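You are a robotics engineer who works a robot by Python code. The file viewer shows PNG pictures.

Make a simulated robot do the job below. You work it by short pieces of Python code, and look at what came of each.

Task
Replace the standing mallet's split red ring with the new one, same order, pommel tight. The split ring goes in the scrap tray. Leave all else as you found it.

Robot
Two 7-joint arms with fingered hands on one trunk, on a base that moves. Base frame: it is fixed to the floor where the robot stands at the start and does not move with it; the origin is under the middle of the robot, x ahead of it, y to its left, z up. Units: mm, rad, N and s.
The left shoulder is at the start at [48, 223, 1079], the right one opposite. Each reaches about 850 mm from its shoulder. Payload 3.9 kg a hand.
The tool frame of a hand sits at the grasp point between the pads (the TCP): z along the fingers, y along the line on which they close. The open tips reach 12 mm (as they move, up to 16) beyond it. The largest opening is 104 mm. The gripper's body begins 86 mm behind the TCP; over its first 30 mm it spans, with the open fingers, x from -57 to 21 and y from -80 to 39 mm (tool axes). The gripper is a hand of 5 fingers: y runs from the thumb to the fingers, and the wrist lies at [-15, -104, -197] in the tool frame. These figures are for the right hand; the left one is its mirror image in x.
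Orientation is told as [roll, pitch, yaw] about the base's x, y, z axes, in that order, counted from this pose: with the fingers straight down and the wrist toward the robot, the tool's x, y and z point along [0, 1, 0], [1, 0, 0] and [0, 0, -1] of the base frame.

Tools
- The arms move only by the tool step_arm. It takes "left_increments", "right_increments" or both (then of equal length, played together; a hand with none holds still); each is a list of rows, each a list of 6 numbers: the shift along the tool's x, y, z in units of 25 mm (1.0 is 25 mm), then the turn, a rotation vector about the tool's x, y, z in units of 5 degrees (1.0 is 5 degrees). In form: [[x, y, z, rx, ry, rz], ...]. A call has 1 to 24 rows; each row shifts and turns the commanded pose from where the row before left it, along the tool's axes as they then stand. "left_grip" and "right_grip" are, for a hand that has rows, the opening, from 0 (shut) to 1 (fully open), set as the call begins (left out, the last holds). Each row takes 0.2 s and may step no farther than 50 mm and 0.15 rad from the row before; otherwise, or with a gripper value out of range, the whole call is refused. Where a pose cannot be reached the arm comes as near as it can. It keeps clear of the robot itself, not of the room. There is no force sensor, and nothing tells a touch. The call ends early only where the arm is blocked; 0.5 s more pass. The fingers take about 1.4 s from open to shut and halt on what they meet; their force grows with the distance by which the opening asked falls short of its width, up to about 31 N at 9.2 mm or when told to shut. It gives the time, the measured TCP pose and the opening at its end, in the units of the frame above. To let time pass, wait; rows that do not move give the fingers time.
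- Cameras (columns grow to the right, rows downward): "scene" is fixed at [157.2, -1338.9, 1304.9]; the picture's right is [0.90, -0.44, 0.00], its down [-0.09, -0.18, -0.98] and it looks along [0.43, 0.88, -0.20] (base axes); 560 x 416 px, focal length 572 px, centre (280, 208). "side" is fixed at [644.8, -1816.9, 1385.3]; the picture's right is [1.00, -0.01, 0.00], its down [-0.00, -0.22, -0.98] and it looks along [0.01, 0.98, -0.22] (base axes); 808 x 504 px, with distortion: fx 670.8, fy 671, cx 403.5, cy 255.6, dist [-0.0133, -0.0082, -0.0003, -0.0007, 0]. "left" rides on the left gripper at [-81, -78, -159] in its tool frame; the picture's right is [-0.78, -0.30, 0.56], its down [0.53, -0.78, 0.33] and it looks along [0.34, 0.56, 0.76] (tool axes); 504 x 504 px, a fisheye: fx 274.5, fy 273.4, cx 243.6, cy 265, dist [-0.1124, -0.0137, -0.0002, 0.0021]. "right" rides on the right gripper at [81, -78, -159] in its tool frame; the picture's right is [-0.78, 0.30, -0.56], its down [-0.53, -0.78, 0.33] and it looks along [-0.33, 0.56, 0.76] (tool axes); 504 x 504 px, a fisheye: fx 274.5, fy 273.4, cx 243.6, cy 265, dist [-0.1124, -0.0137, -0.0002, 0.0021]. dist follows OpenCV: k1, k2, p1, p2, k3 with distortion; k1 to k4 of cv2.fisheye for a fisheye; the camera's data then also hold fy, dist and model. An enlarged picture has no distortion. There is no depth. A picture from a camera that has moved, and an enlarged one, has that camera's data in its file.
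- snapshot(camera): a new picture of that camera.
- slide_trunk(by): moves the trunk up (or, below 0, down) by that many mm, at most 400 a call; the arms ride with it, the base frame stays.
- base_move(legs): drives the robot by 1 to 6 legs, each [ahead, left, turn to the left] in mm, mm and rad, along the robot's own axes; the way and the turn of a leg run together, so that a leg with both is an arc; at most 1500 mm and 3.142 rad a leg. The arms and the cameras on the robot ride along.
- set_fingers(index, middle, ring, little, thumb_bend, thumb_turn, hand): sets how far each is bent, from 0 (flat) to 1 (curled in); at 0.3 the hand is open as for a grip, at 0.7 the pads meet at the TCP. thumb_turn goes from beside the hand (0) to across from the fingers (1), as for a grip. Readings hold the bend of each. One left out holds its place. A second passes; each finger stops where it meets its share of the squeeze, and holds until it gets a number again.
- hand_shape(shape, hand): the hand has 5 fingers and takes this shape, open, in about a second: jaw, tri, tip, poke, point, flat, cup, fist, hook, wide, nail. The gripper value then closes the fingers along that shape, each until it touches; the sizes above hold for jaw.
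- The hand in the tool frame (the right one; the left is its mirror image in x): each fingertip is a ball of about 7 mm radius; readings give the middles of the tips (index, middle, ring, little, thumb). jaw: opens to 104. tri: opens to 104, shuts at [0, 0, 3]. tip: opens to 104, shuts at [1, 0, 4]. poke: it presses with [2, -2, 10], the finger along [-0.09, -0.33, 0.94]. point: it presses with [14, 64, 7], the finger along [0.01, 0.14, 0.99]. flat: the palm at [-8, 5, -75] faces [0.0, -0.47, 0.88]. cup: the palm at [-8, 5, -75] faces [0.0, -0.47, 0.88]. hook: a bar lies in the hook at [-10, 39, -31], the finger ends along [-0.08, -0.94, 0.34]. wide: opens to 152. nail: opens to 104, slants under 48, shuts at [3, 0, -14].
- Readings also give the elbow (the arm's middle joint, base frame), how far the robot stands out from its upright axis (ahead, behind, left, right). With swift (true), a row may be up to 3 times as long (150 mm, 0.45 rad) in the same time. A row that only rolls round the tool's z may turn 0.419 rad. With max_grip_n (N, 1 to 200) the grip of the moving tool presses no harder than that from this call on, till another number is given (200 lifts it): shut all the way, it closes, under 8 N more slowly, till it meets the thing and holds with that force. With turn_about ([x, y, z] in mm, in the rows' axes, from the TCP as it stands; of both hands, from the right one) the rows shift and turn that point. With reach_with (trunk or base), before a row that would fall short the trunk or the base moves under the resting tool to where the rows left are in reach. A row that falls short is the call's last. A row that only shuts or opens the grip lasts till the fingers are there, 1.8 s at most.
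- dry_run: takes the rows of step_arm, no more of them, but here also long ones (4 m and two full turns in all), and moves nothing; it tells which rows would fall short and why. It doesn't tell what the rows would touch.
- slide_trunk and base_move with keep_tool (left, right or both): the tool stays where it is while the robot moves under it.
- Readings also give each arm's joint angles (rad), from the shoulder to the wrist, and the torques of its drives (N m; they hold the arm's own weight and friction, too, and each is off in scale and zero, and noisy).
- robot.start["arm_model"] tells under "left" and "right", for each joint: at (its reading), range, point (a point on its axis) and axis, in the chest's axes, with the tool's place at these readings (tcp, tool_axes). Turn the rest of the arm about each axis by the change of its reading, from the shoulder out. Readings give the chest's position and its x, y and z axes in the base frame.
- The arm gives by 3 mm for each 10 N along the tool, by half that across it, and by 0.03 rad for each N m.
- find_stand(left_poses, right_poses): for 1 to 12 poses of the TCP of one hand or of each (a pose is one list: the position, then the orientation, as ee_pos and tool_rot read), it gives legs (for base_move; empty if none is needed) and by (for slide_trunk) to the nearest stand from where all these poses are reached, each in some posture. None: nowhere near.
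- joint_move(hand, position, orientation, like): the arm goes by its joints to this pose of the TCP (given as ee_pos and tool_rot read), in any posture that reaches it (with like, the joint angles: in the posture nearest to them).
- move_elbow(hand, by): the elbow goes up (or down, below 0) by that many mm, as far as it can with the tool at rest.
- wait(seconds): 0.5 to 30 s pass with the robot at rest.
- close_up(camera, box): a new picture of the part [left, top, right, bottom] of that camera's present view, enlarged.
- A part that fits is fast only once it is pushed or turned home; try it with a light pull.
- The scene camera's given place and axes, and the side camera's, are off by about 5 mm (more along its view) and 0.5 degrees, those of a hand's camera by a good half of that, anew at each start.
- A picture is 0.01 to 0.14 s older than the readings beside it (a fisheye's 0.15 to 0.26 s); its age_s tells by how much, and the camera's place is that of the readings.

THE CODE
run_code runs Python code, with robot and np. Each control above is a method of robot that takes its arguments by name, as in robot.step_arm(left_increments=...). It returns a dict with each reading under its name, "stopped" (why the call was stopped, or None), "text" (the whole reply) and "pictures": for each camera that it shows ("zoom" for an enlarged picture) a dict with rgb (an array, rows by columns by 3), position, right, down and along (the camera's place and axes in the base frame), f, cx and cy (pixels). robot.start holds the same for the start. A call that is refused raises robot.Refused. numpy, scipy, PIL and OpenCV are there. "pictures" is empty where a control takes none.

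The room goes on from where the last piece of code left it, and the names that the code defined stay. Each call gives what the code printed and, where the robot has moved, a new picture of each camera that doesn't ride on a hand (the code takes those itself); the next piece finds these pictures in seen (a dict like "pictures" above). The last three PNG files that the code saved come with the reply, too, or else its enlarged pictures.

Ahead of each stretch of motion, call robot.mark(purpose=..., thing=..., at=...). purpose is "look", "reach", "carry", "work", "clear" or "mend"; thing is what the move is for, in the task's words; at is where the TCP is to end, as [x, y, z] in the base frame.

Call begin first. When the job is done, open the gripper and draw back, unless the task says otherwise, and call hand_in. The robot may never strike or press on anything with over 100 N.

Request:
begin()

```text
The code runs in /workdir/runs/start0.
time_s: 0.0
left_ee_pos: [504.2, -16.4, 1199.2]
left_tool_rot: [-0.001, 0.002, -0.001]
left_grip_width: 103.6
left_shape: jaw
left_bend: [0.3, 0.3, 0.3, 0.3, 0.3, 0.97]
left_fingertips: [[-5.0, 57.6, 2.5], [10.9, 59.5, 3.2], [28.2, 60.1, 0.8], [42.6, 56.8, -17.8], [-0.2, -59.2, 2.0]]
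left_joint angles: [2.133, 0.115, -1.082, 1.316, 1.223, -1.95, 1.082]
left_joint torques: [15.32, 2.31, 6.41, -1.86, -0.69, 0.35, 0.1]
left_elbow: [339.4, 241.8, 1224.7]
right_ee_pos: [346.7, -340.2, 1221.9]
right_tool_rot: [0.0, 0.001, -0.001]
right_grip_width: 103.2
right_shape: jaw
right_bend: [0.3, 0.3, 0.3, 0.3, 0.3, 0.97]
right_fingertips: [[6.7, 57.3, 2.8], [-11.6, 59.1, 3.4], [-28.5, 58.9, 0.8], [-43.4, 56.9, -19.5], [0.2, -59.2, 2.0]]
right_joint angles: [2.475, 1.171, -1.215, 1.843, -1.382, 2.011, -2.419]
right_joint torques: [7.45, -7.2, 3.91, -2.77, -0.46, -0.61, -0.01]
right_elbow: [147.1, -512.8, 1183.5]
trunk travel left (down, up): [-200.0, 191.0]
robot x, y, heading: [2.4, -2.4, 0.003]
stands out: [580.0, 415.0, 317.0, 592.0]
chest position: [9.4, -1.0, 1082.1]
chest axes: [[0.9912, 0.0002, -0.1325], [0.0, 1.0, 0.0018], [0.1325, -0.0018, 0.9912]]
at 0 s; pictures: scene, side
```

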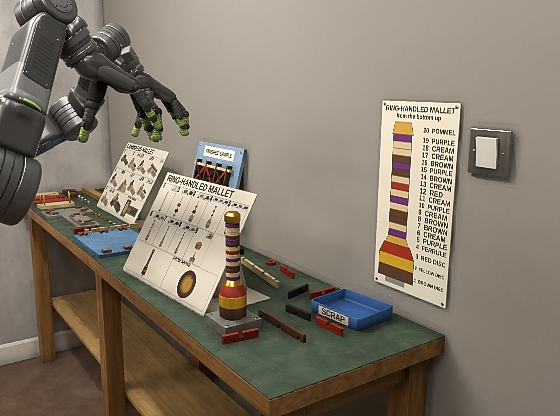

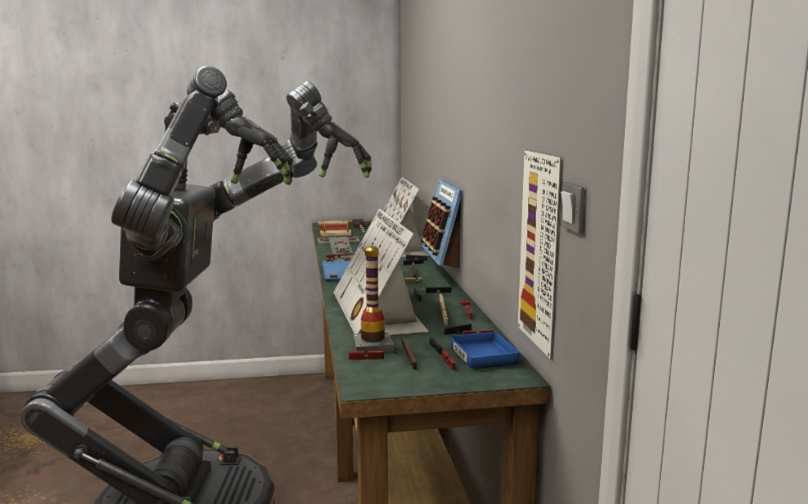

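```python
from PIL import Image
import cv2, json
print(robot.start.keys())
print(robot.start['arm_model'])
def save(p,name,scale=1):
    im=Image.fromarray(p['rgb'])
    if scale!=1: im=im.resize((int(im.width*scale),int(im.height*scale)),Image.LANCZOS)
    im.save(name)
def cu(cam,box,name):
    r=robot.close_up(camera=cam,box=box)
    p=r['pictures']['zoom']
    save(p,name)
    return p
z1=cu('scene',[360,90,480,320],'a.png')
z2=cu('scene',[110,160,290,350],'b.png')
z3=cu('scene',[190,195,400,360],'c.png')
print({k:v for k,v in z1.items() if k!='rgb'}, z1['rgb'].shape)
```

```text
dict_keys(['stopped', 'text', 'time_s', 'left_ee_pos', 'left_tool_rot', 'left_grip_width', 'left_shape', 'left_bend', 'left_fingertips', 'left_joint angles', 'left_joint torques', 'left_elbow', 'right_ee_pos', 'right_tool_rot', 'right_grip_width', 'right_shape', 'right_bend', 'right_fingertips', 'right_joint angles', 'right_joint torques', 'right_elbow', 'trunk travel left (down, up)', 'robot x, y, heading', 'stands out', 'chest position', 'chest axes', 'pictures', 'arm_model'])
{'left': {'at': [2.13244, 0.11467, -1.08158, 1.31528, 1.224, -1.94901, 1.08123], 'range': [[-1.15192, 2.96706], [-0.40143, 2.56563], [-2.56563, 2.56563], [0.03491, 2.51327], [-2.86234, 2.86234], [-2.00713, 2.00713], [-3.00197, 3.00197]], 'point': [[38.6, 155.5, 0.2], [38.7, 225.0, 0.1], [121.2, 236.3, 52.2], [310.6, 245.2, 182.7], [332.8, 172.7, 246.1], [343.5, 4.3, 363.7], [382.1, 4.2, 324.6]], 'axis': [[-0.0002, -1.0, 0.0018], [-0.5336, 0.0016, 0.8457], [-0.8402, -0.1152, -0.5299], [0.5164, -0.4682, -0.717], [-0.0522, 0.8185, -0.5721], [-0.6284, -0.4722, -0.6182], [-0.702, 0.0019, 0.7122]], 'slides': [False, False, False, False, False, False, False], 'tcp': [473.1, -11.1, 182.0], 'tool_axes': [[-0.0003, 1.0, -0.0029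], [0.9912, 0.0007, 0.1321], [0.1321, -0.0029, -0.9912]]}, 'right': {'at': [2.47558, 1.17042, -1.21475, 1.84254, -1.38282, 2.01079, -2.41885], 'range': [[-1.15192, 2.96706], [-0.40143, 2.56563], [-2.56563, 2.56563], [0.03491, 2.51327], [-2.86234, 2.86234], [-2.00713, 2.00713], [-3.00197, 3.00197]], 'point': [[38.6, -151.6, 0.8], [38.6, -221.1, 0.9], [62.2, -311.6, 31.2], [122.4, -515.3, 119.8], [146.3, -473.0, 205.8], [184.1, -349.5, 365.8], [222.8, -349.6, 326.7]], 'axis': [[-0.0002, -1.0, 0.0018], [0.787, -0.0013, -0.6169], [0.2402, -0.9204, 0.3084], [-0.9358, -0.1351, 0.3258], [0.1842, 0.6004, 0.7782], [-0.4703, 0.7491, -0.4666], [0.7024, -0.0024, -0.7118]], 'slides': [False, False, False, False, False, False, False], 'tcp': [313.8, -335.1, 184.1], 'tool_axes': [[0.0007, 1.0, -0.0028], [0.9912, -0.0003, 0.1325], [0.1325, -0.0028, -0.9912]]}}
{'position': array([  157.2, -1338.9,  1304.9]), 'right': array([ 0.8971, -0.4419,  0.    ]), 'down': array([-0.0901, -0.183 , -0.979 ]), 'along': array([ 0.4326,  0.8782, -0.204 ]), 'f': 1033.6, 'cx': 53.6, 'cy': 213.4, 'age_s': 0.041} (416, 560, 3)
at 0 s; pictures: a.png, b.png, c.png
```

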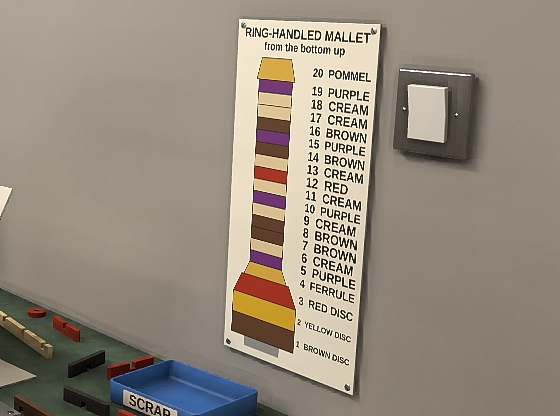

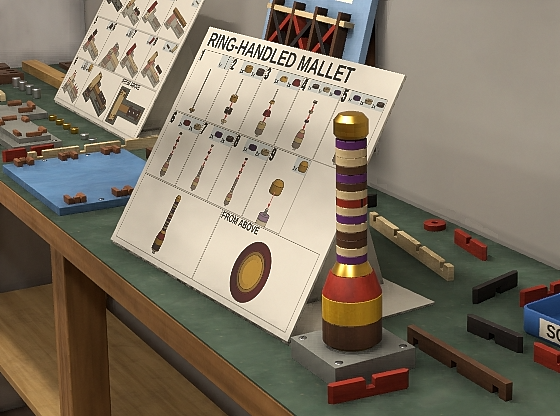

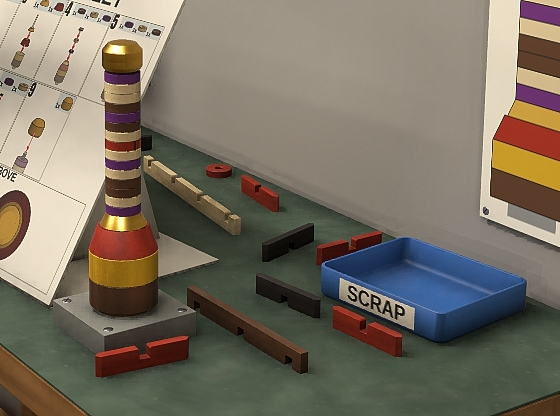

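```python
z1=cu('scene',[200,200,270,290],'a.png')
z2=cu('side',[325,235,425,375],'b.png')
z3=cu('side',[390,270,530,380],'c.png')
```

```text
at 0 s; pictures: a.png, b.png, c.png
```

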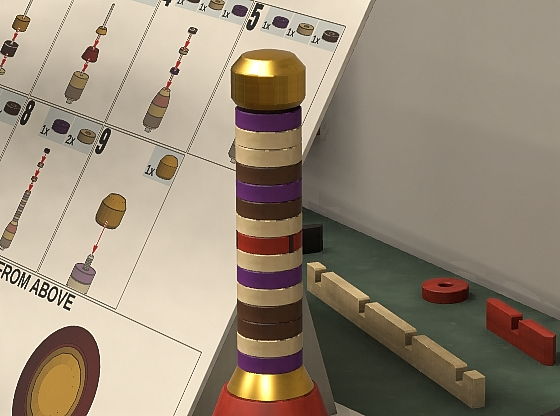

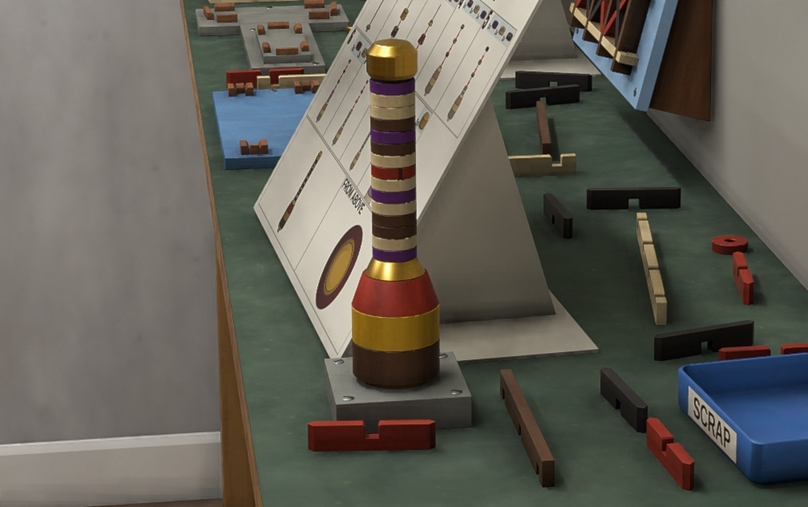

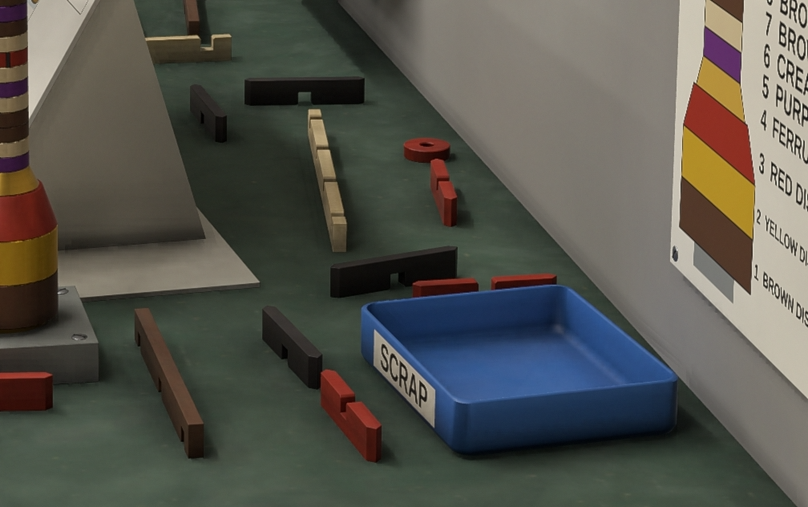

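```python
z4=cu('scene',[150,170,250,245],'a.png')
z5=cu('scene',[120,215,225,315],'b.png')
z6=cu('scene',[235,240,325,310],'c.png')
```

```text
at 0 s; pictures: a.png, b.png, c.png
```

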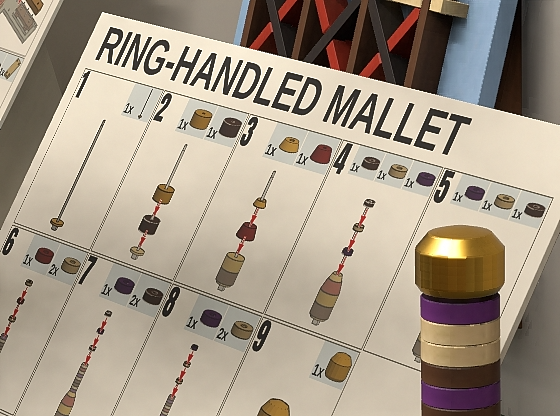

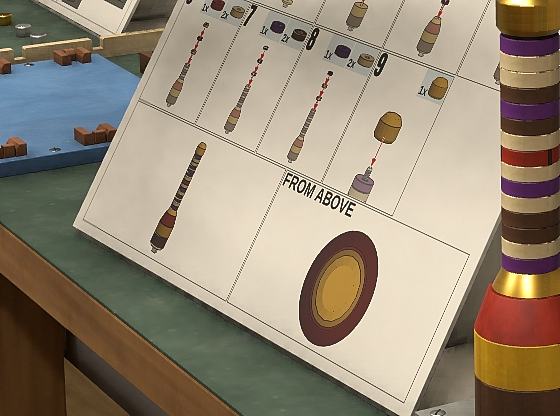

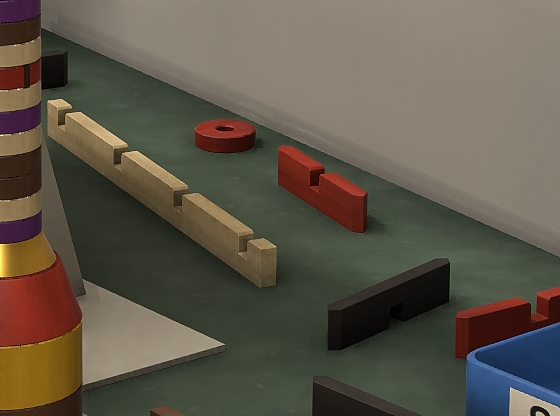

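```python
L0=robot.snapshot(camera='left')['pictures']['left']
R0=robot.snapshot(camera='right')['pictures']['right']
save(L0,'a.png',2); save(R0,'b.png',2)
print({k:v for k,v in R0.items() if k!='rgb'})
print({k:v for k,v in robot.start['pictures']['side'].items() if k!='rgb'})
print({k:v for k,v in z2.items() if k!='rgb'})
```

```text
{'position': array([ 268.7, -258.9, 1380.8]), 'right': array([ 0.2975, -0.7764,  0.5556]), 'down': array([-0.7766, -0.5352, -0.3322]), 'along': array([ 0.5554, -0.3327, -0.7621]), 'f': 274.5, 'cx': 243.6, 'cy': 265.0, 'fy': 273.4, 'dist': array([-0.1124, -0.0137, -0.0002,  0.0021]), 'model': 'fisheye', 'age_s': 0.256}
{'position': array([  644.8, -1816.9,  1385.3]), 'right': array([ 0.9999, -0.0118,  0.    ]), 'down': array([-0.0026, -0.2216, -0.9751]), 'along': array([ 0.0115,  0.9751, -0.2216]), 'f': 670.8, 'cx': 403.5, 'cy': 255.6, 'fy': 671.0, 'dist': array([-0.0133, -0.0082, -0.0003, -0.0007,  0.    ]), 'model': 'radial', 'age_s': 0.069}
{'position': array([  644.8, -1816.9,  1385.3]), 'right': array([ 0.9999, -0.0118,  0.    ]), 'down': array([-0.0026, -0.2216, -0.9751]), 'along': array([ 0.0115,  0.9751, -0.2216]), 'f': 2427.9, 'cx': 507.1, 'cy': 74.3, 'age_s': 0.069}
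at 0 s; pictures: a.png, b.png
```

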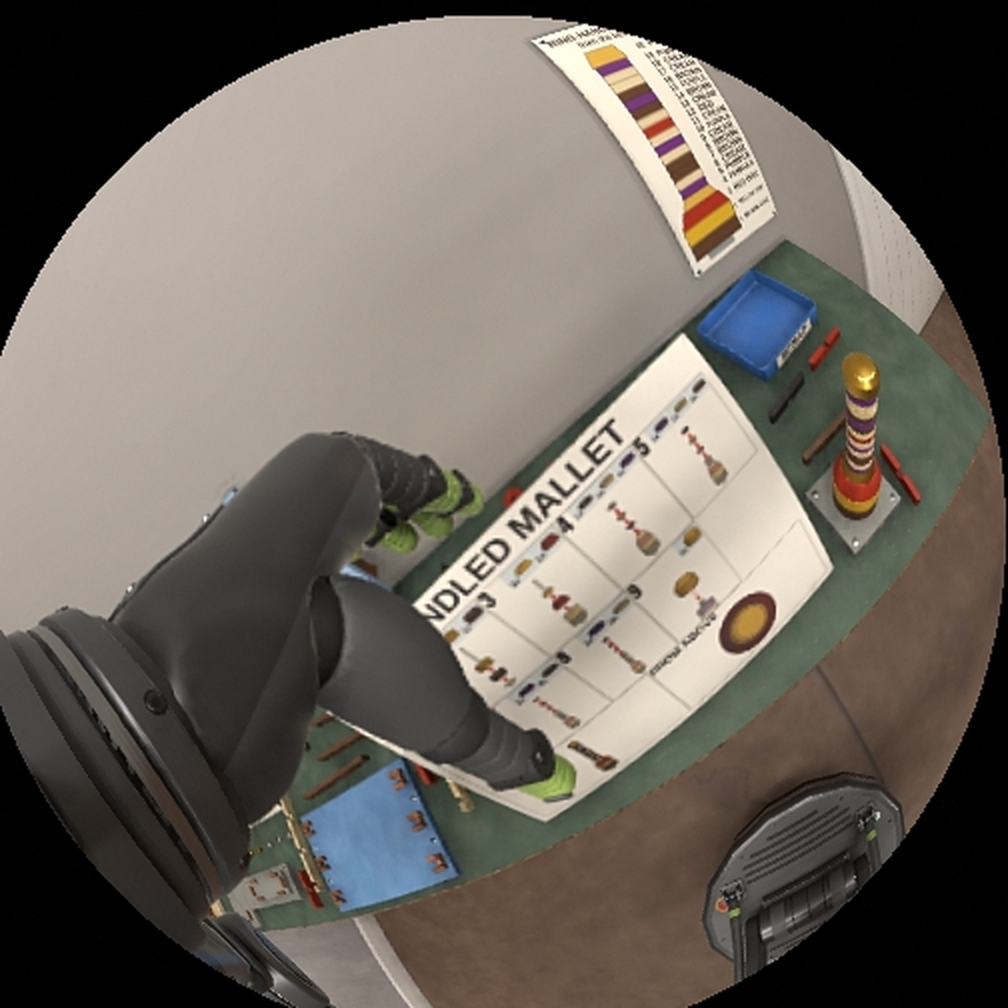

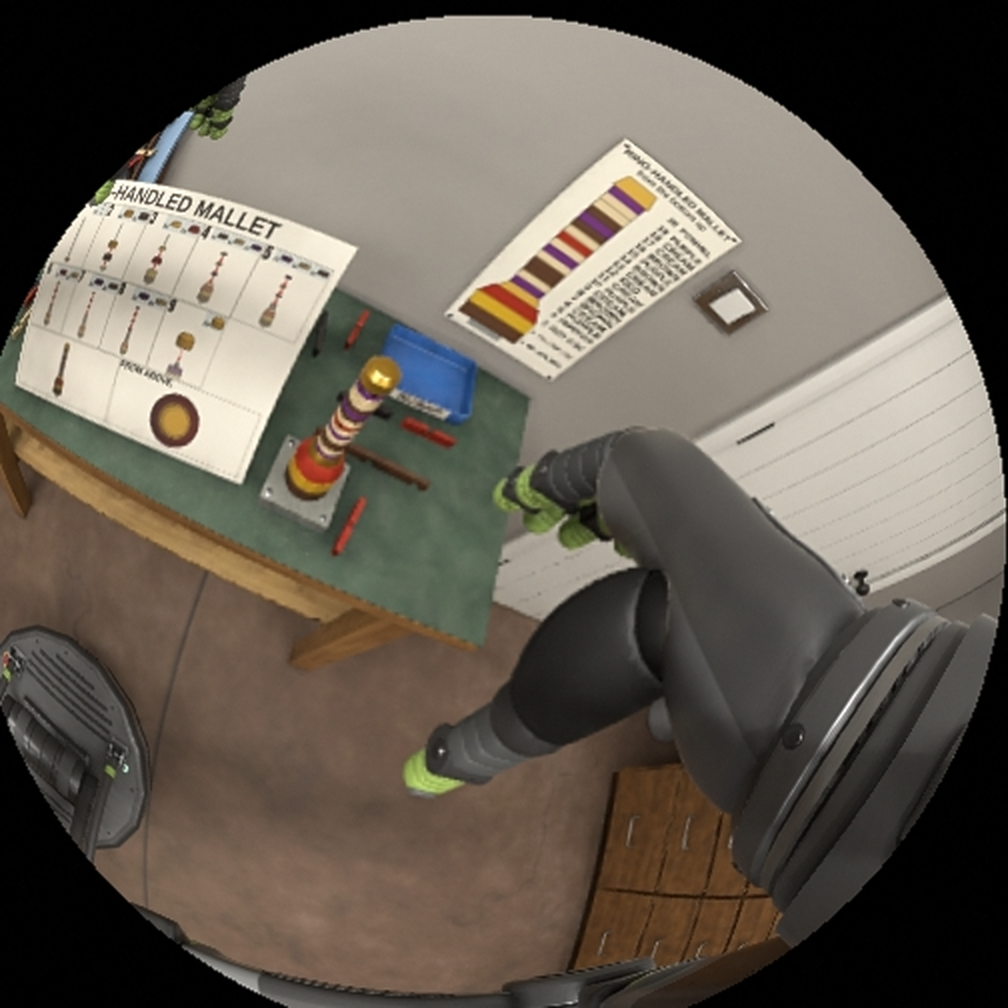

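```python
zR=cu('right',[120,165,230,275],'a.png')
zL=cu('left',[375,165,485,285],'b.png')
zS=cu('side',[335,240,415,300],'c.png')
for z in (zR,zL,zS): print({k:v for k,v in z.items() if k!='rgb'}, z['rgb'].shape)
```

```text
{'position': array([ 268.7, -258.9, 1380.8]), 'right': array([ 0.2975, -0.7764,  0.5556]), 'down': array([-0.7766, -0.5352, -0.3322]), 'along': array([ 0.5554, -0.3327, -0.7621]), 'f': 1031.5, 'cx': 555.1, 'cy': 456.5, 'age_s': 0.256} (504, 504, 3)
{'position': array([ 426. ,  -95.9, 1358.5]), 'right': array([-0.2968, -0.7766, -0.5557]), 'down': array([-0.7783,  0.5339, -0.3304]), 'along': array([ 0.5533,  0.3344, -0.7629]), 'f': 221.4, 'cx': 29.1, 'cy': 474.6, 'age_s': 0.181} (504, 504, 3)
{'position': array([  644.8, -1816.9,  1385.3]), 'right': array([ 0.9999, -0.0118,  0.    ]), 'down': array([-0.0026, -0.2216, -0.9751]), 'along': array([ 0.0115,  0.9751, -0.2216]), 'f': 5668.6, 'cx': 644.8, 'cy': 131.4, 'age_s': 0.069} (507, 808, 3)
at 0 s; pictures: a.png, b.png, c.png
```

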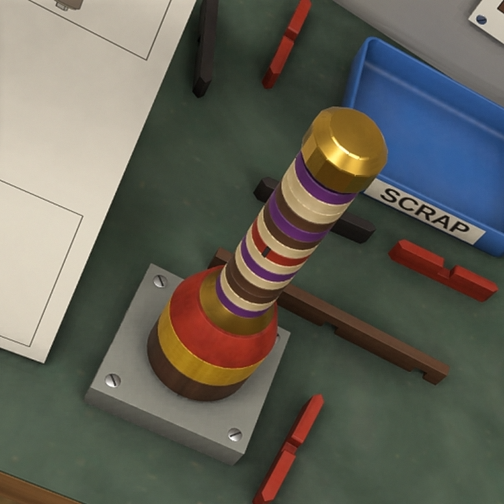

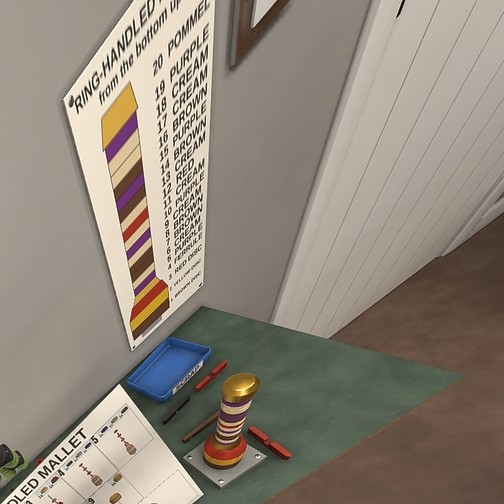

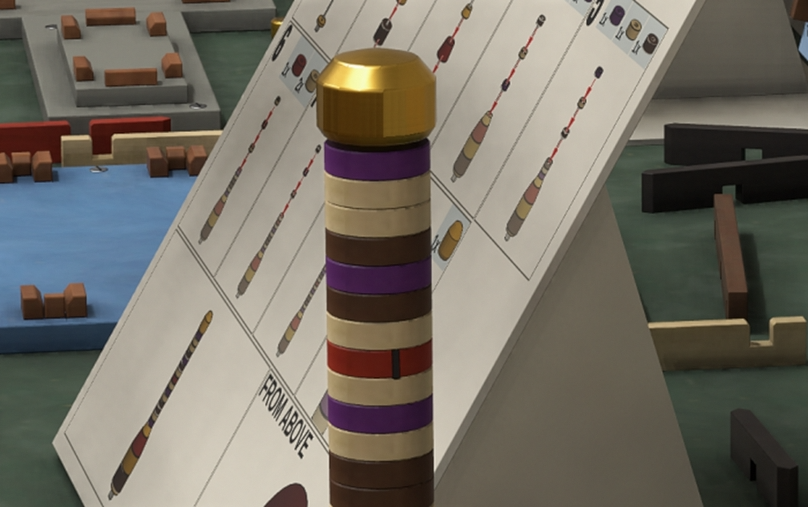

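```python
def ray(p,u,v):
    fx=p['f']; fy=p.get('fy',fx)
    if p.get('model')=='fisheye':
        K=np.array([[fx,0,p['cx']],[0,fy,p['cy']],[0,0,1.]])
        xd=(u-p['cx'])/fx; yd=(v-p['cy'])/fy
        td=np.hypot(xd,yd); k=p['dist']; t=td
        for i in range(50):
            f=t*(1+k[0]*t**2+k[1]*t**4+k[2]*t**6+k[3]*t**8)-td
            df=1+3*k[0]*t**2+5*k[1]*t**4+7*k[2]*t**6+9*k[3]*t**8
            t-=f/df
        d=np.array([np.sin(t)*xd/td,np.sin(t)*yd/td,np.cos(t)])
    elif p.get('model')=='radial':
        K=np.array([[fx,0,p['cx']],[0,fy,p['cy']],[0,0,1.]])
        q=cv2.undistortPoints(np.array([[[u,v]]],float),K,np.array(p['dist']))[0,0]
        d=np.array([q[0],q[1],1.])
    else:
        d=np.array([(u-p['cx'])/fx,(v-p['cy'])/fy,1.])
    w=d[0]*np.array(p['right'])+d[1]*np.array(p['down'])+d[2]*np.array(p['along'])
    return np.array(p['position'],float), w/np.linalg.norm(w)
def proj(p,X):
    X=np.atleast_2d(np.array(X,float))-np.array(p['position'])
    c=np.stack([X@p['right'],X@p['down'],X@p['along']],1)
    fx=p['f']; fy=p.get('fy',fx)
    if p.get('model')=='fisheye':
        r=np.hypot(c[:,0],c[:,1]); t=np.arctan2(r,c[:,2]); k=p['dist']
        td=t*(1+k[0]*t**2+k[1]*t**4+k[2]*t**6+k[3]*t**8)
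        x=c[:,0]/r*td; y=c[:,1]/r*td
    else:
        x=c[:,0]/c[:,2]; y=c[:,1]/c[:,2]
        if p.get('model')=='radial':
            k=p['dist']; r2=x*x+y*y; s=1+k[0]*r2+k[1]*r2**2+k[4]*r2**3
            x,y=x*s+2*k[2]*x*y+k[3]*(r2+2*x*x), y*s+k[2]*(r2+2*y*y)+2*k[3]*x*y
    return np.stack([fx*x+p['cx'],fy*y+p['cy']],1).squeeze()
def tri(*obs):
    A=np.zeros((3,3)); b=np.zeros(3); rs=[]
    for p,u,v in obs:
        o,d=ray(p,u,v); M=np.eye(3)-np.outer(d,d); A+=M; b+=M@o; rs.append((o,M))
    X=np.linalg.solve(A,b)
    return X.round(1),[round(float(np.linalg.norm(M@(X-o))),1) for o,M in rs]
def onz(p,u,v,z):
    o,d=ray(p,u,v); return (o+d*(z-o[2])/d[2]).round(1)
zC=cu('scene',[200,200,270,290],'a.png')
zS2=cu('side',[325,235,425,375],'b.png')
zS3=cu('side',[390,270,530,380],'c.png')
zC3=cu('scene',[190,195,400,360],'d.png')
zC6=cu('scene',[235,240,325,310],'e.png')
print('pommel top',tri((zC,268,55),(zS,376,58),(zR,348,138),(zL,241,383)))
print('pommel top fixed',tri((zC,268,55),(zS,376,58)))
print('pommel top R,S',tri((zR,348,138),(zS,376,58)))
print('pommel top R,L',tri((zR,348,138),(zL,241,383)))
print('new ring top',tri((zC6,225,128),(zS3,427,145)))
print('screw near-left', tri((zR,235,435),(zS2,347,398),(zC3,109,329)))
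print('screw far-left', tri((zR,113,380),(zS2,337,361),(zC3,67,300)))
print('screw near-right', tri((zS2,457,392),(zC3,183,309)))
print('tray corner', tri((zS3,462,450),(zC3,441,341)), tri((zS3,460,402),(zC3,443,313)))
```

```text
pommel top (array([ 582.5, -261.8, 1054. ]), [4.5, 5.3, 2.5, 0.9])
pommel top fixed (array([ 587. , -239.7, 1050. ]), [1.5, 1.5])
pommel top R,S (array([ 586. , -263.4, 1051.7]), [2.5, 2.5])
pommel top R,L (array([ 583.6, -263.7, 1050.3]), [0.3, 0.3])
new ring top (array([855.7, 141.4, 798.5]), [2.1, 2.1])
screw near-left (array([ 552.9, -304.7,  826.4]), [3.0, 5.2, 7.0])
screw far-left (array([ 542.1, -234. ,  827.1]), [3.0, 5.5, 7.4])
screw near-right (array([ 629.6, -263.8,  814.1]), [1.8, 1.8])
tray corner (array([ 820.3, -378.3,  794.4]), [0.1, 0.1]) (array([ 818.1, -383.2,  822. ]), [0.3, 0.3])
at 0 s; pictures: c.png, d.png, e.png
```

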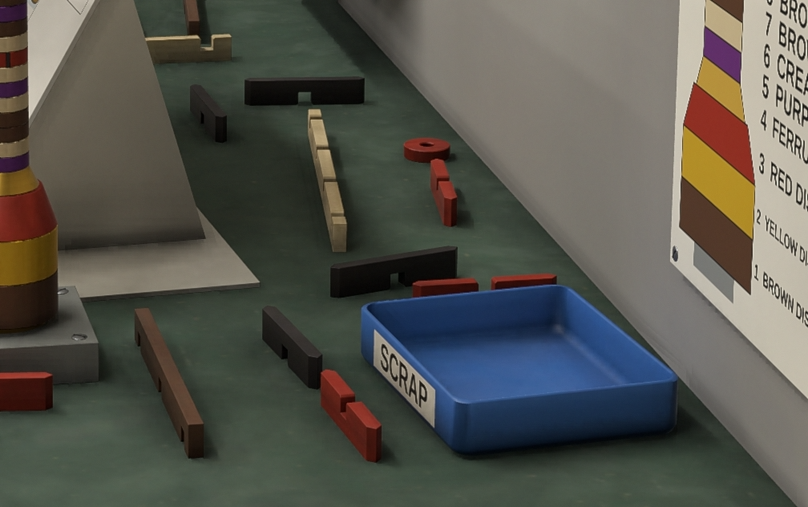

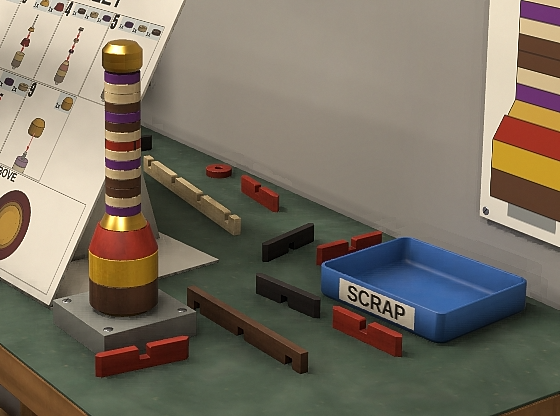

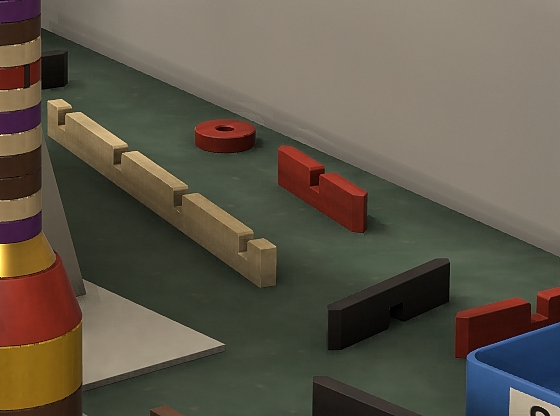

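```python
def grid(p,name,scale=2,step=50,pts=None,box=None):
    im=p['rgb']; x0=y0=0
    if box is not None:
        x0,y0,x1,y1=box; im=im[y0:y1,x0:x1]
    im=cv2.resize(im,None,fx=scale,fy=scale,interpolation=cv2.INTER_CUBIC).copy()
    h,w=im.shape[:2]
    if step:
        for x in range(-(-x0//step)*step,x0+int(w/scale),step):
            X=int((x-x0+.5)*scale); cv2.line(im,(X,0),(X,8),(0,255,255),1); cv2.putText(im,str(x),(X+2,18),0,.4,(0,255,255),1)
            for y in range(-(-y0//step)*step,y0+int(h/scale),step):
                Y=int((y-y0+.5)*scale); cv2.drawMarker(im,(X,Y),(0,255,255),cv2.MARKER_CROSS,5,1)
        for y in range(-(-y0//step)*step,y0+int(h/scale),step):
            Y=int((y-y0+.5)*scale); cv2.putText(im,str(y),(2,Y-2),0,.4,(0,255,255),1)
    if pts is not None:
        for q in np.atleast_2d(pts):
            if np.all(np.abs(q)<1e4): cv2.circle(im,(int(round((q[0]-x0+.5)*scale-.5)),int(round((q[1]-y0+.5)*scale-.5))),2,(255,0,255),-1)
    Image.fromarray(im).save(name)
from scipy.spatial.transform import Rotation as Rot
R_0=np.array([[0,1,0],[1,0,0],[0,0,-1.]]).T
def Rm(rpy): return Rot.from_euler('xyz',rpy).as_matrix()@R_0
def rpy_of(R): return Rot.from_matrix(R@R_0.T).as_euler('xyz')
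st=robot.start
def tips(s,h): return np.array(s[h+'_ee_pos'])+np.array(s[h+'_fingertips'])@Rm(s[h+'_tool_rot']).T
zCf=cu('scene',[70,85,200,150],'t.png')
zSf=cu('side',[225,130,385,200],'t.png')
T=np.vstack([tips(st,'left'),tips(st,'right')])
grid(zCf,'a.png',2,0,proj(zCf,T)); grid(zSf,'b.png',1.5,0,proj(zSf,T))
print(proj(zCf,T),proj(zSf,T))
```

```text
[[506.06732648 286.00199177]
 [500.87156214 285.12930607]
 [492.63418138 278.63470668]
 [478.41479495 243.99504191]
 [290.61956207 291.72153409]
 [359.90995878 299.21970451]
 [375.61010441 304.0260088 ]
 [385.57413356 300.8014974 ]
 [388.09227328 251.61112153]
 [ 64.4743005  309.45080337]] [[704.43803644 307.02547473]
 [709.38057913 305.23497444]
 [711.87693886 297.43944226]
 [706.58924722 260.31575587]
 [484.43539456 304.94271787]
 [310.73900116 331.21160678]
 [308.21744679 337.35472828]
 [301.18508341 335.78322383]
 [288.85727267 291.65053796]
 [ 40.02277732 331.10373177]]
at 0 s; pictures: t.png, a.png, b.png
```

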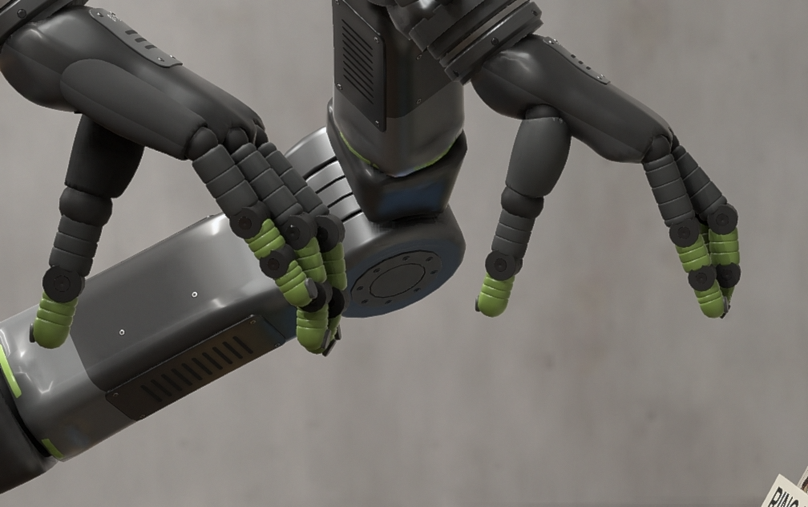

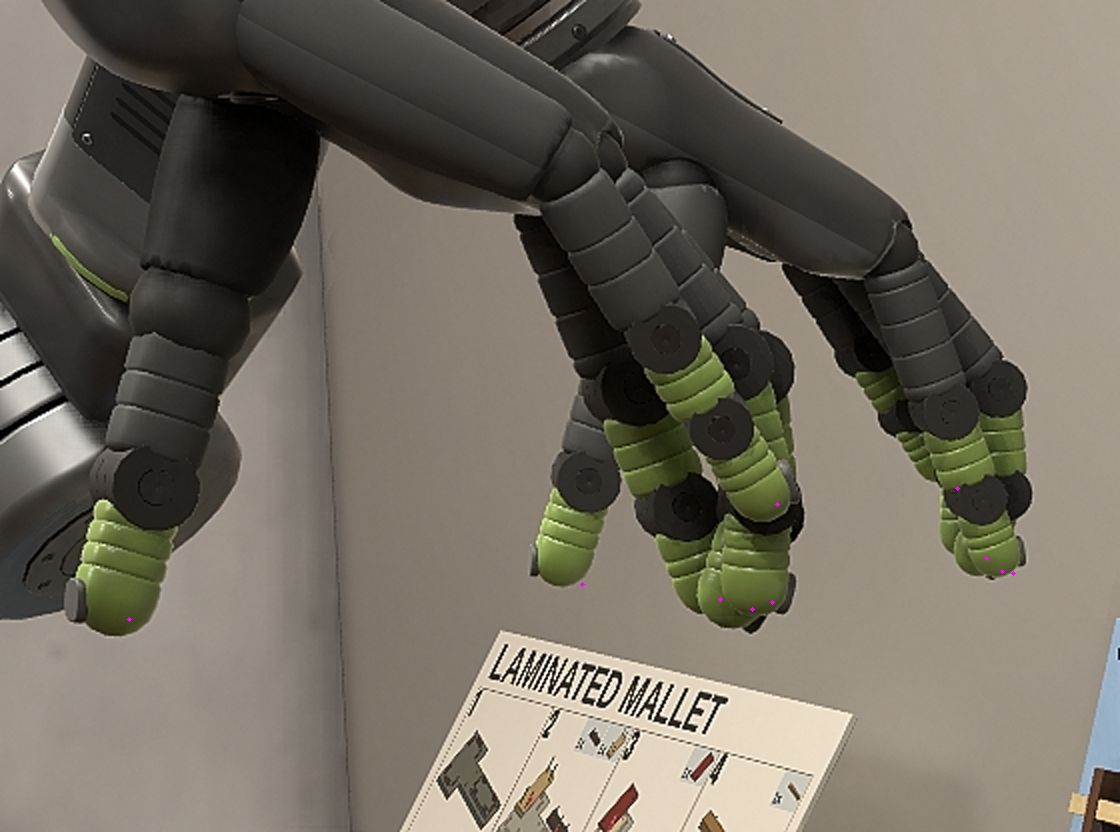

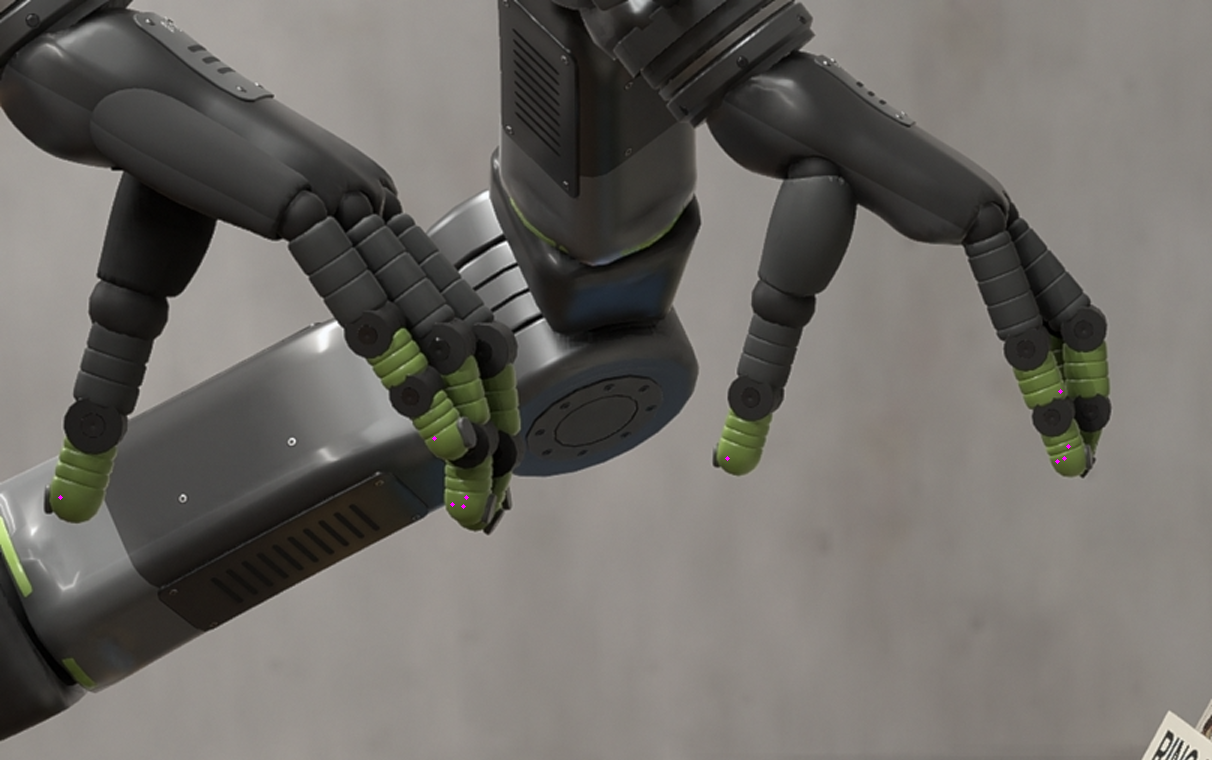

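```python
C0=st['pictures']['scene']; S0=st['pictures']['side']
P0={'scene':C0,'side':S0,'right':R0,'left':L0}
rough={
'easelTL':tri((C0,170,173),(S0,379,209)),
'easelTR':tri((C0,257,194),(S0,413,234),(R0,179.5,123.5),(L0,341.5,167)),
'easelBL':tri((C0,123,269),(S0,333,292),(R0,7.5,193),(L0,272.5,410.5)),
'easelBR':tri((C0,204,316),(S0,355,335),(R0,121.5,242),(L0,416.5,285)),
'tabNR':tri((C0,444,336),(S0,550,387),(R0,265,198.5),(L0,392.5,120)),
'tabNL':tri((C0,269,400),(S0,340,402),(R0,242,322.5)),
'chTL':tri((C0,386,103),(R0,313.5,73)),
'chTR':tri((C0,458,106),(R0,366.5,120)),
'chBL':tri((C0,377,277),(R0,226,157)),
'chBR':tri((C0,442,303),(R0,274,185.5)),
}
for k,v in rough.items(): print(k,v)
def cu_at(cam,X,half,P=None):
    p=(P or P0)[cam]; u,v=proj(p,X); H,W=p['rgb'].shape[:2]
    b=[max(0,u-half),max(0,v-half),min(W,u+half),min(H,v+half)]
    return robot.close_up(camera=cam,box=[float(x) for x in b])['pictures']['zoom']
def tile(p,X,r=40,s=3,label=''):
    u,v=proj(p,X); x0=int(round(u))-r; y0=int(round(v))-r
    M=np.array([[s,0,-(x0-.5)*s-.5],[0,s,-(y0-.5)*s-.5]],float)
    im=cv2.warpAffine(p['rgb'],M,(2*r*s,2*r*s),flags=cv2.INTER_CUBIC)
    cv2.putText(im,label,(2,12),0,.45,(0,255,255),1)
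    return im,(x0,y0)
```

```text
easelTL (array([ 592.7,  259.2, 1065.8]), [2.9, 2.9])
easelTR (array([ 683.5, -164.2, 1067.5]), [6.0, 5.1, 3.1, 1.4])
easelBL (array([442.7, 201.5, 813.6]), [9.8, 6.5, 6.0, 2.6])
easelBR (array([ 537.5, -199.1,  812.2]), [5.8, 3.4, 5.0, 2.3])
tabNR (array([ 966.8, -493.6,  800.7]), [9.6, 5.8, 6.5, 1.5])
tabNL (array([ 529.4, -561.7,  801.3]), [8.6, 4.2, 7.1])
chTL (array([ 930.2, -296.5, 1273.8]), [0.8, 0.8])
chTR (array([ 961.2, -485.1, 1272.6]), [0.0, 0.0])
chBL (array([ 925. , -297. ,  877.5]), [3.2, 3.2])
chBR (array([ 962.3, -477.5,  872.4]), [6.1, 6.1])
at 0 s; pictures: none, as the robot has not moved
```

```python
LM={k:v[0] for k,v in rough.items()}
LM['scrNL']=np.array([552.9,-304.7,826.4]); LM['scrFL']=np.array([542.1,-234.,827.1])
Z={}
def mosaic(cam,keys,name,half,size=240):
    ims=[]
    for k in keys:
        z=cu_at(cam,LM[k],half); 
        H,W=z['rgb'].shape[:2]; m=min(H,W); x0=(W-m)//2; y0=(H-m)//2
        s=size/m
        im=cv2.resize(z['rgb'][y0:y0+m,x0:x0+m],(size,size),interpolation=cv2.INTER_AREA).copy()
        zz=dict(z); zz['rgb']=im.copy(); zz['f']=z['f']*s; zz['cx']=(z['cx']-x0+.5)*s-.5; zz['cy']=(z['cy']-y0+.5)*s-.5
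        i=len(ims); ox=(i%4)*size; oy=(i//4)*size
        zz['cx']+=ox; zz['cy']+=oy
        Z[cam,k]=zz
        cv2.putText(im,k,(2,12),0,.45,(0,255,255),1); cv2.rectangle(im,(0,0),(size-1,size-1),(0,0,0),1)
        ims.append(im)
    while len(ims)%4: ims.append(np.zeros_like(ims[0]))
    M=np.vstack([np.hstack(ims[i:i+4]) for i in range(0,len(ims),4)])
    Image.fromarray(M).save(name); return M
keys=list(LM)
mosaic('scene',keys,'a.png',20);mosaic('side',keys,'b.png',20);mosaic('right',keys,'c.png',15);
```

```text
at 0 s; pictures: a.png, b.png, c.png
```

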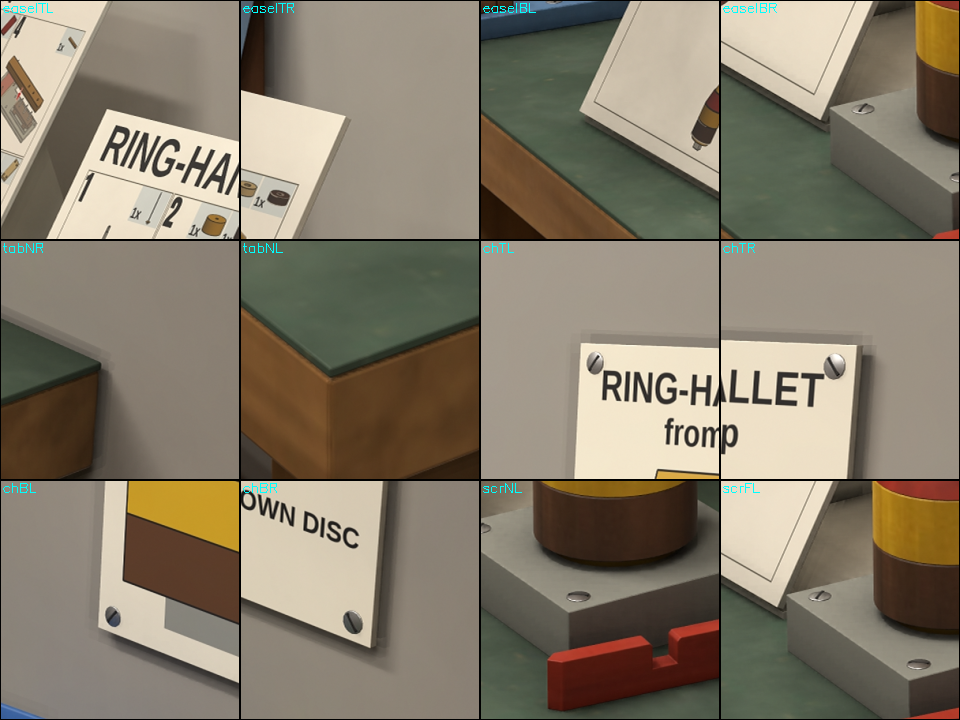

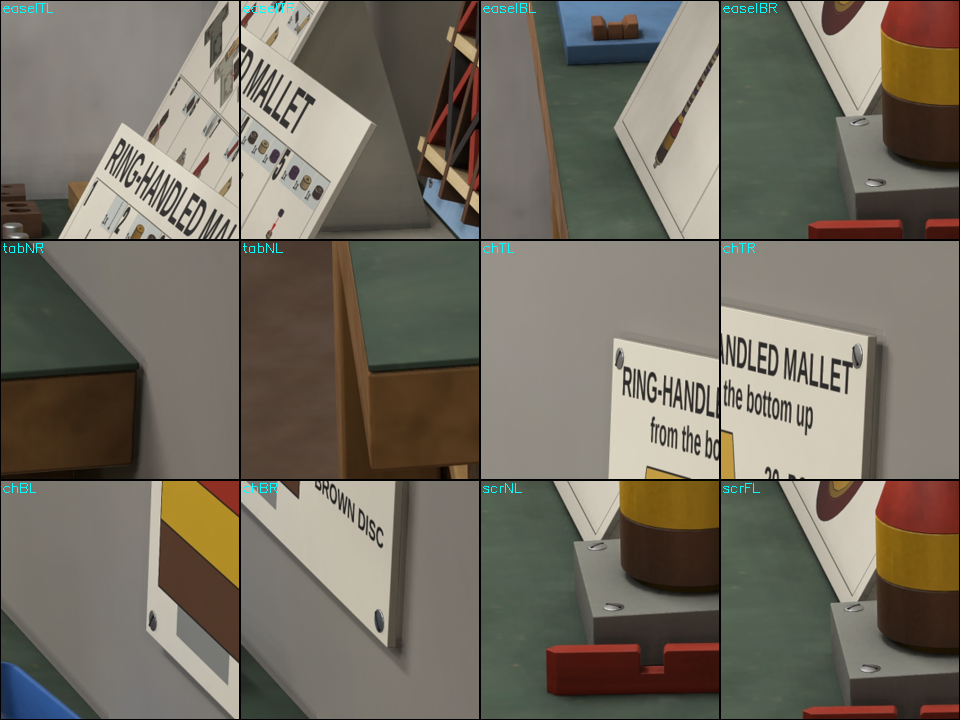

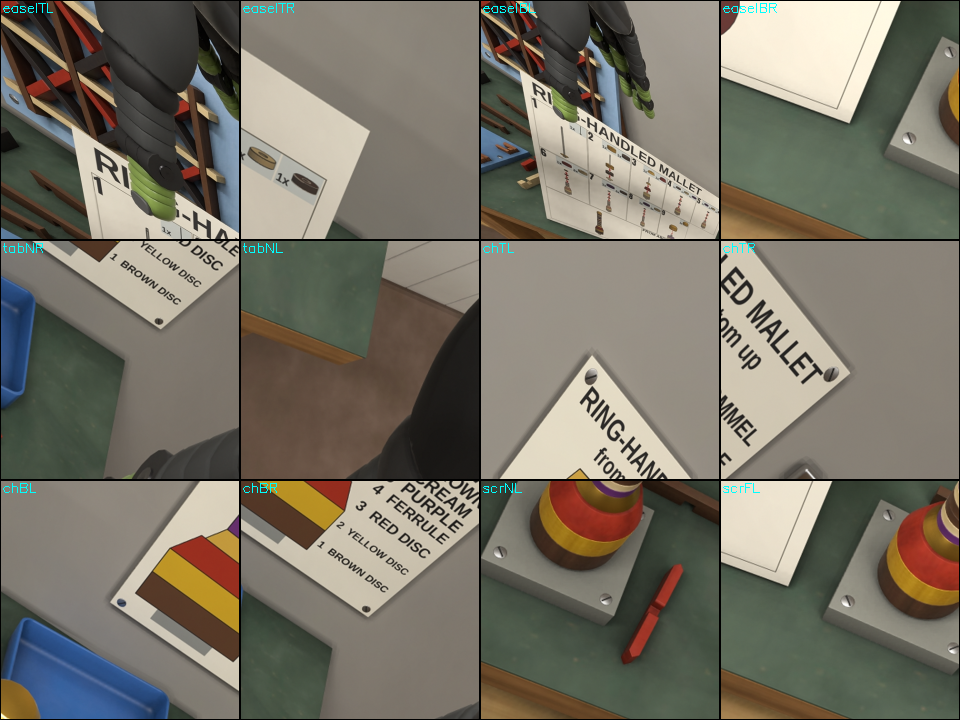

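```python
LM['ring']=np.array([850,100,805.])
mosaic('left',['easelTR','easelBL','easelBR','tabNR','chBL','chBR','scrNL','scrFL','ring','tabNL'],'a.png',12)
zRt=cu('right',[190,200,330,410],'t.png'); zLt=cu('left',[160,200,300,410],'t.png')
grid(zRt,'b.png',2,0,proj(zRt,tips(st,'right')));grid(zLt,'c.png',2,0,proj(zLt,tips(st,'left')))
```

```text
at 0 s; pictures: t.png, b.png, c.png
```

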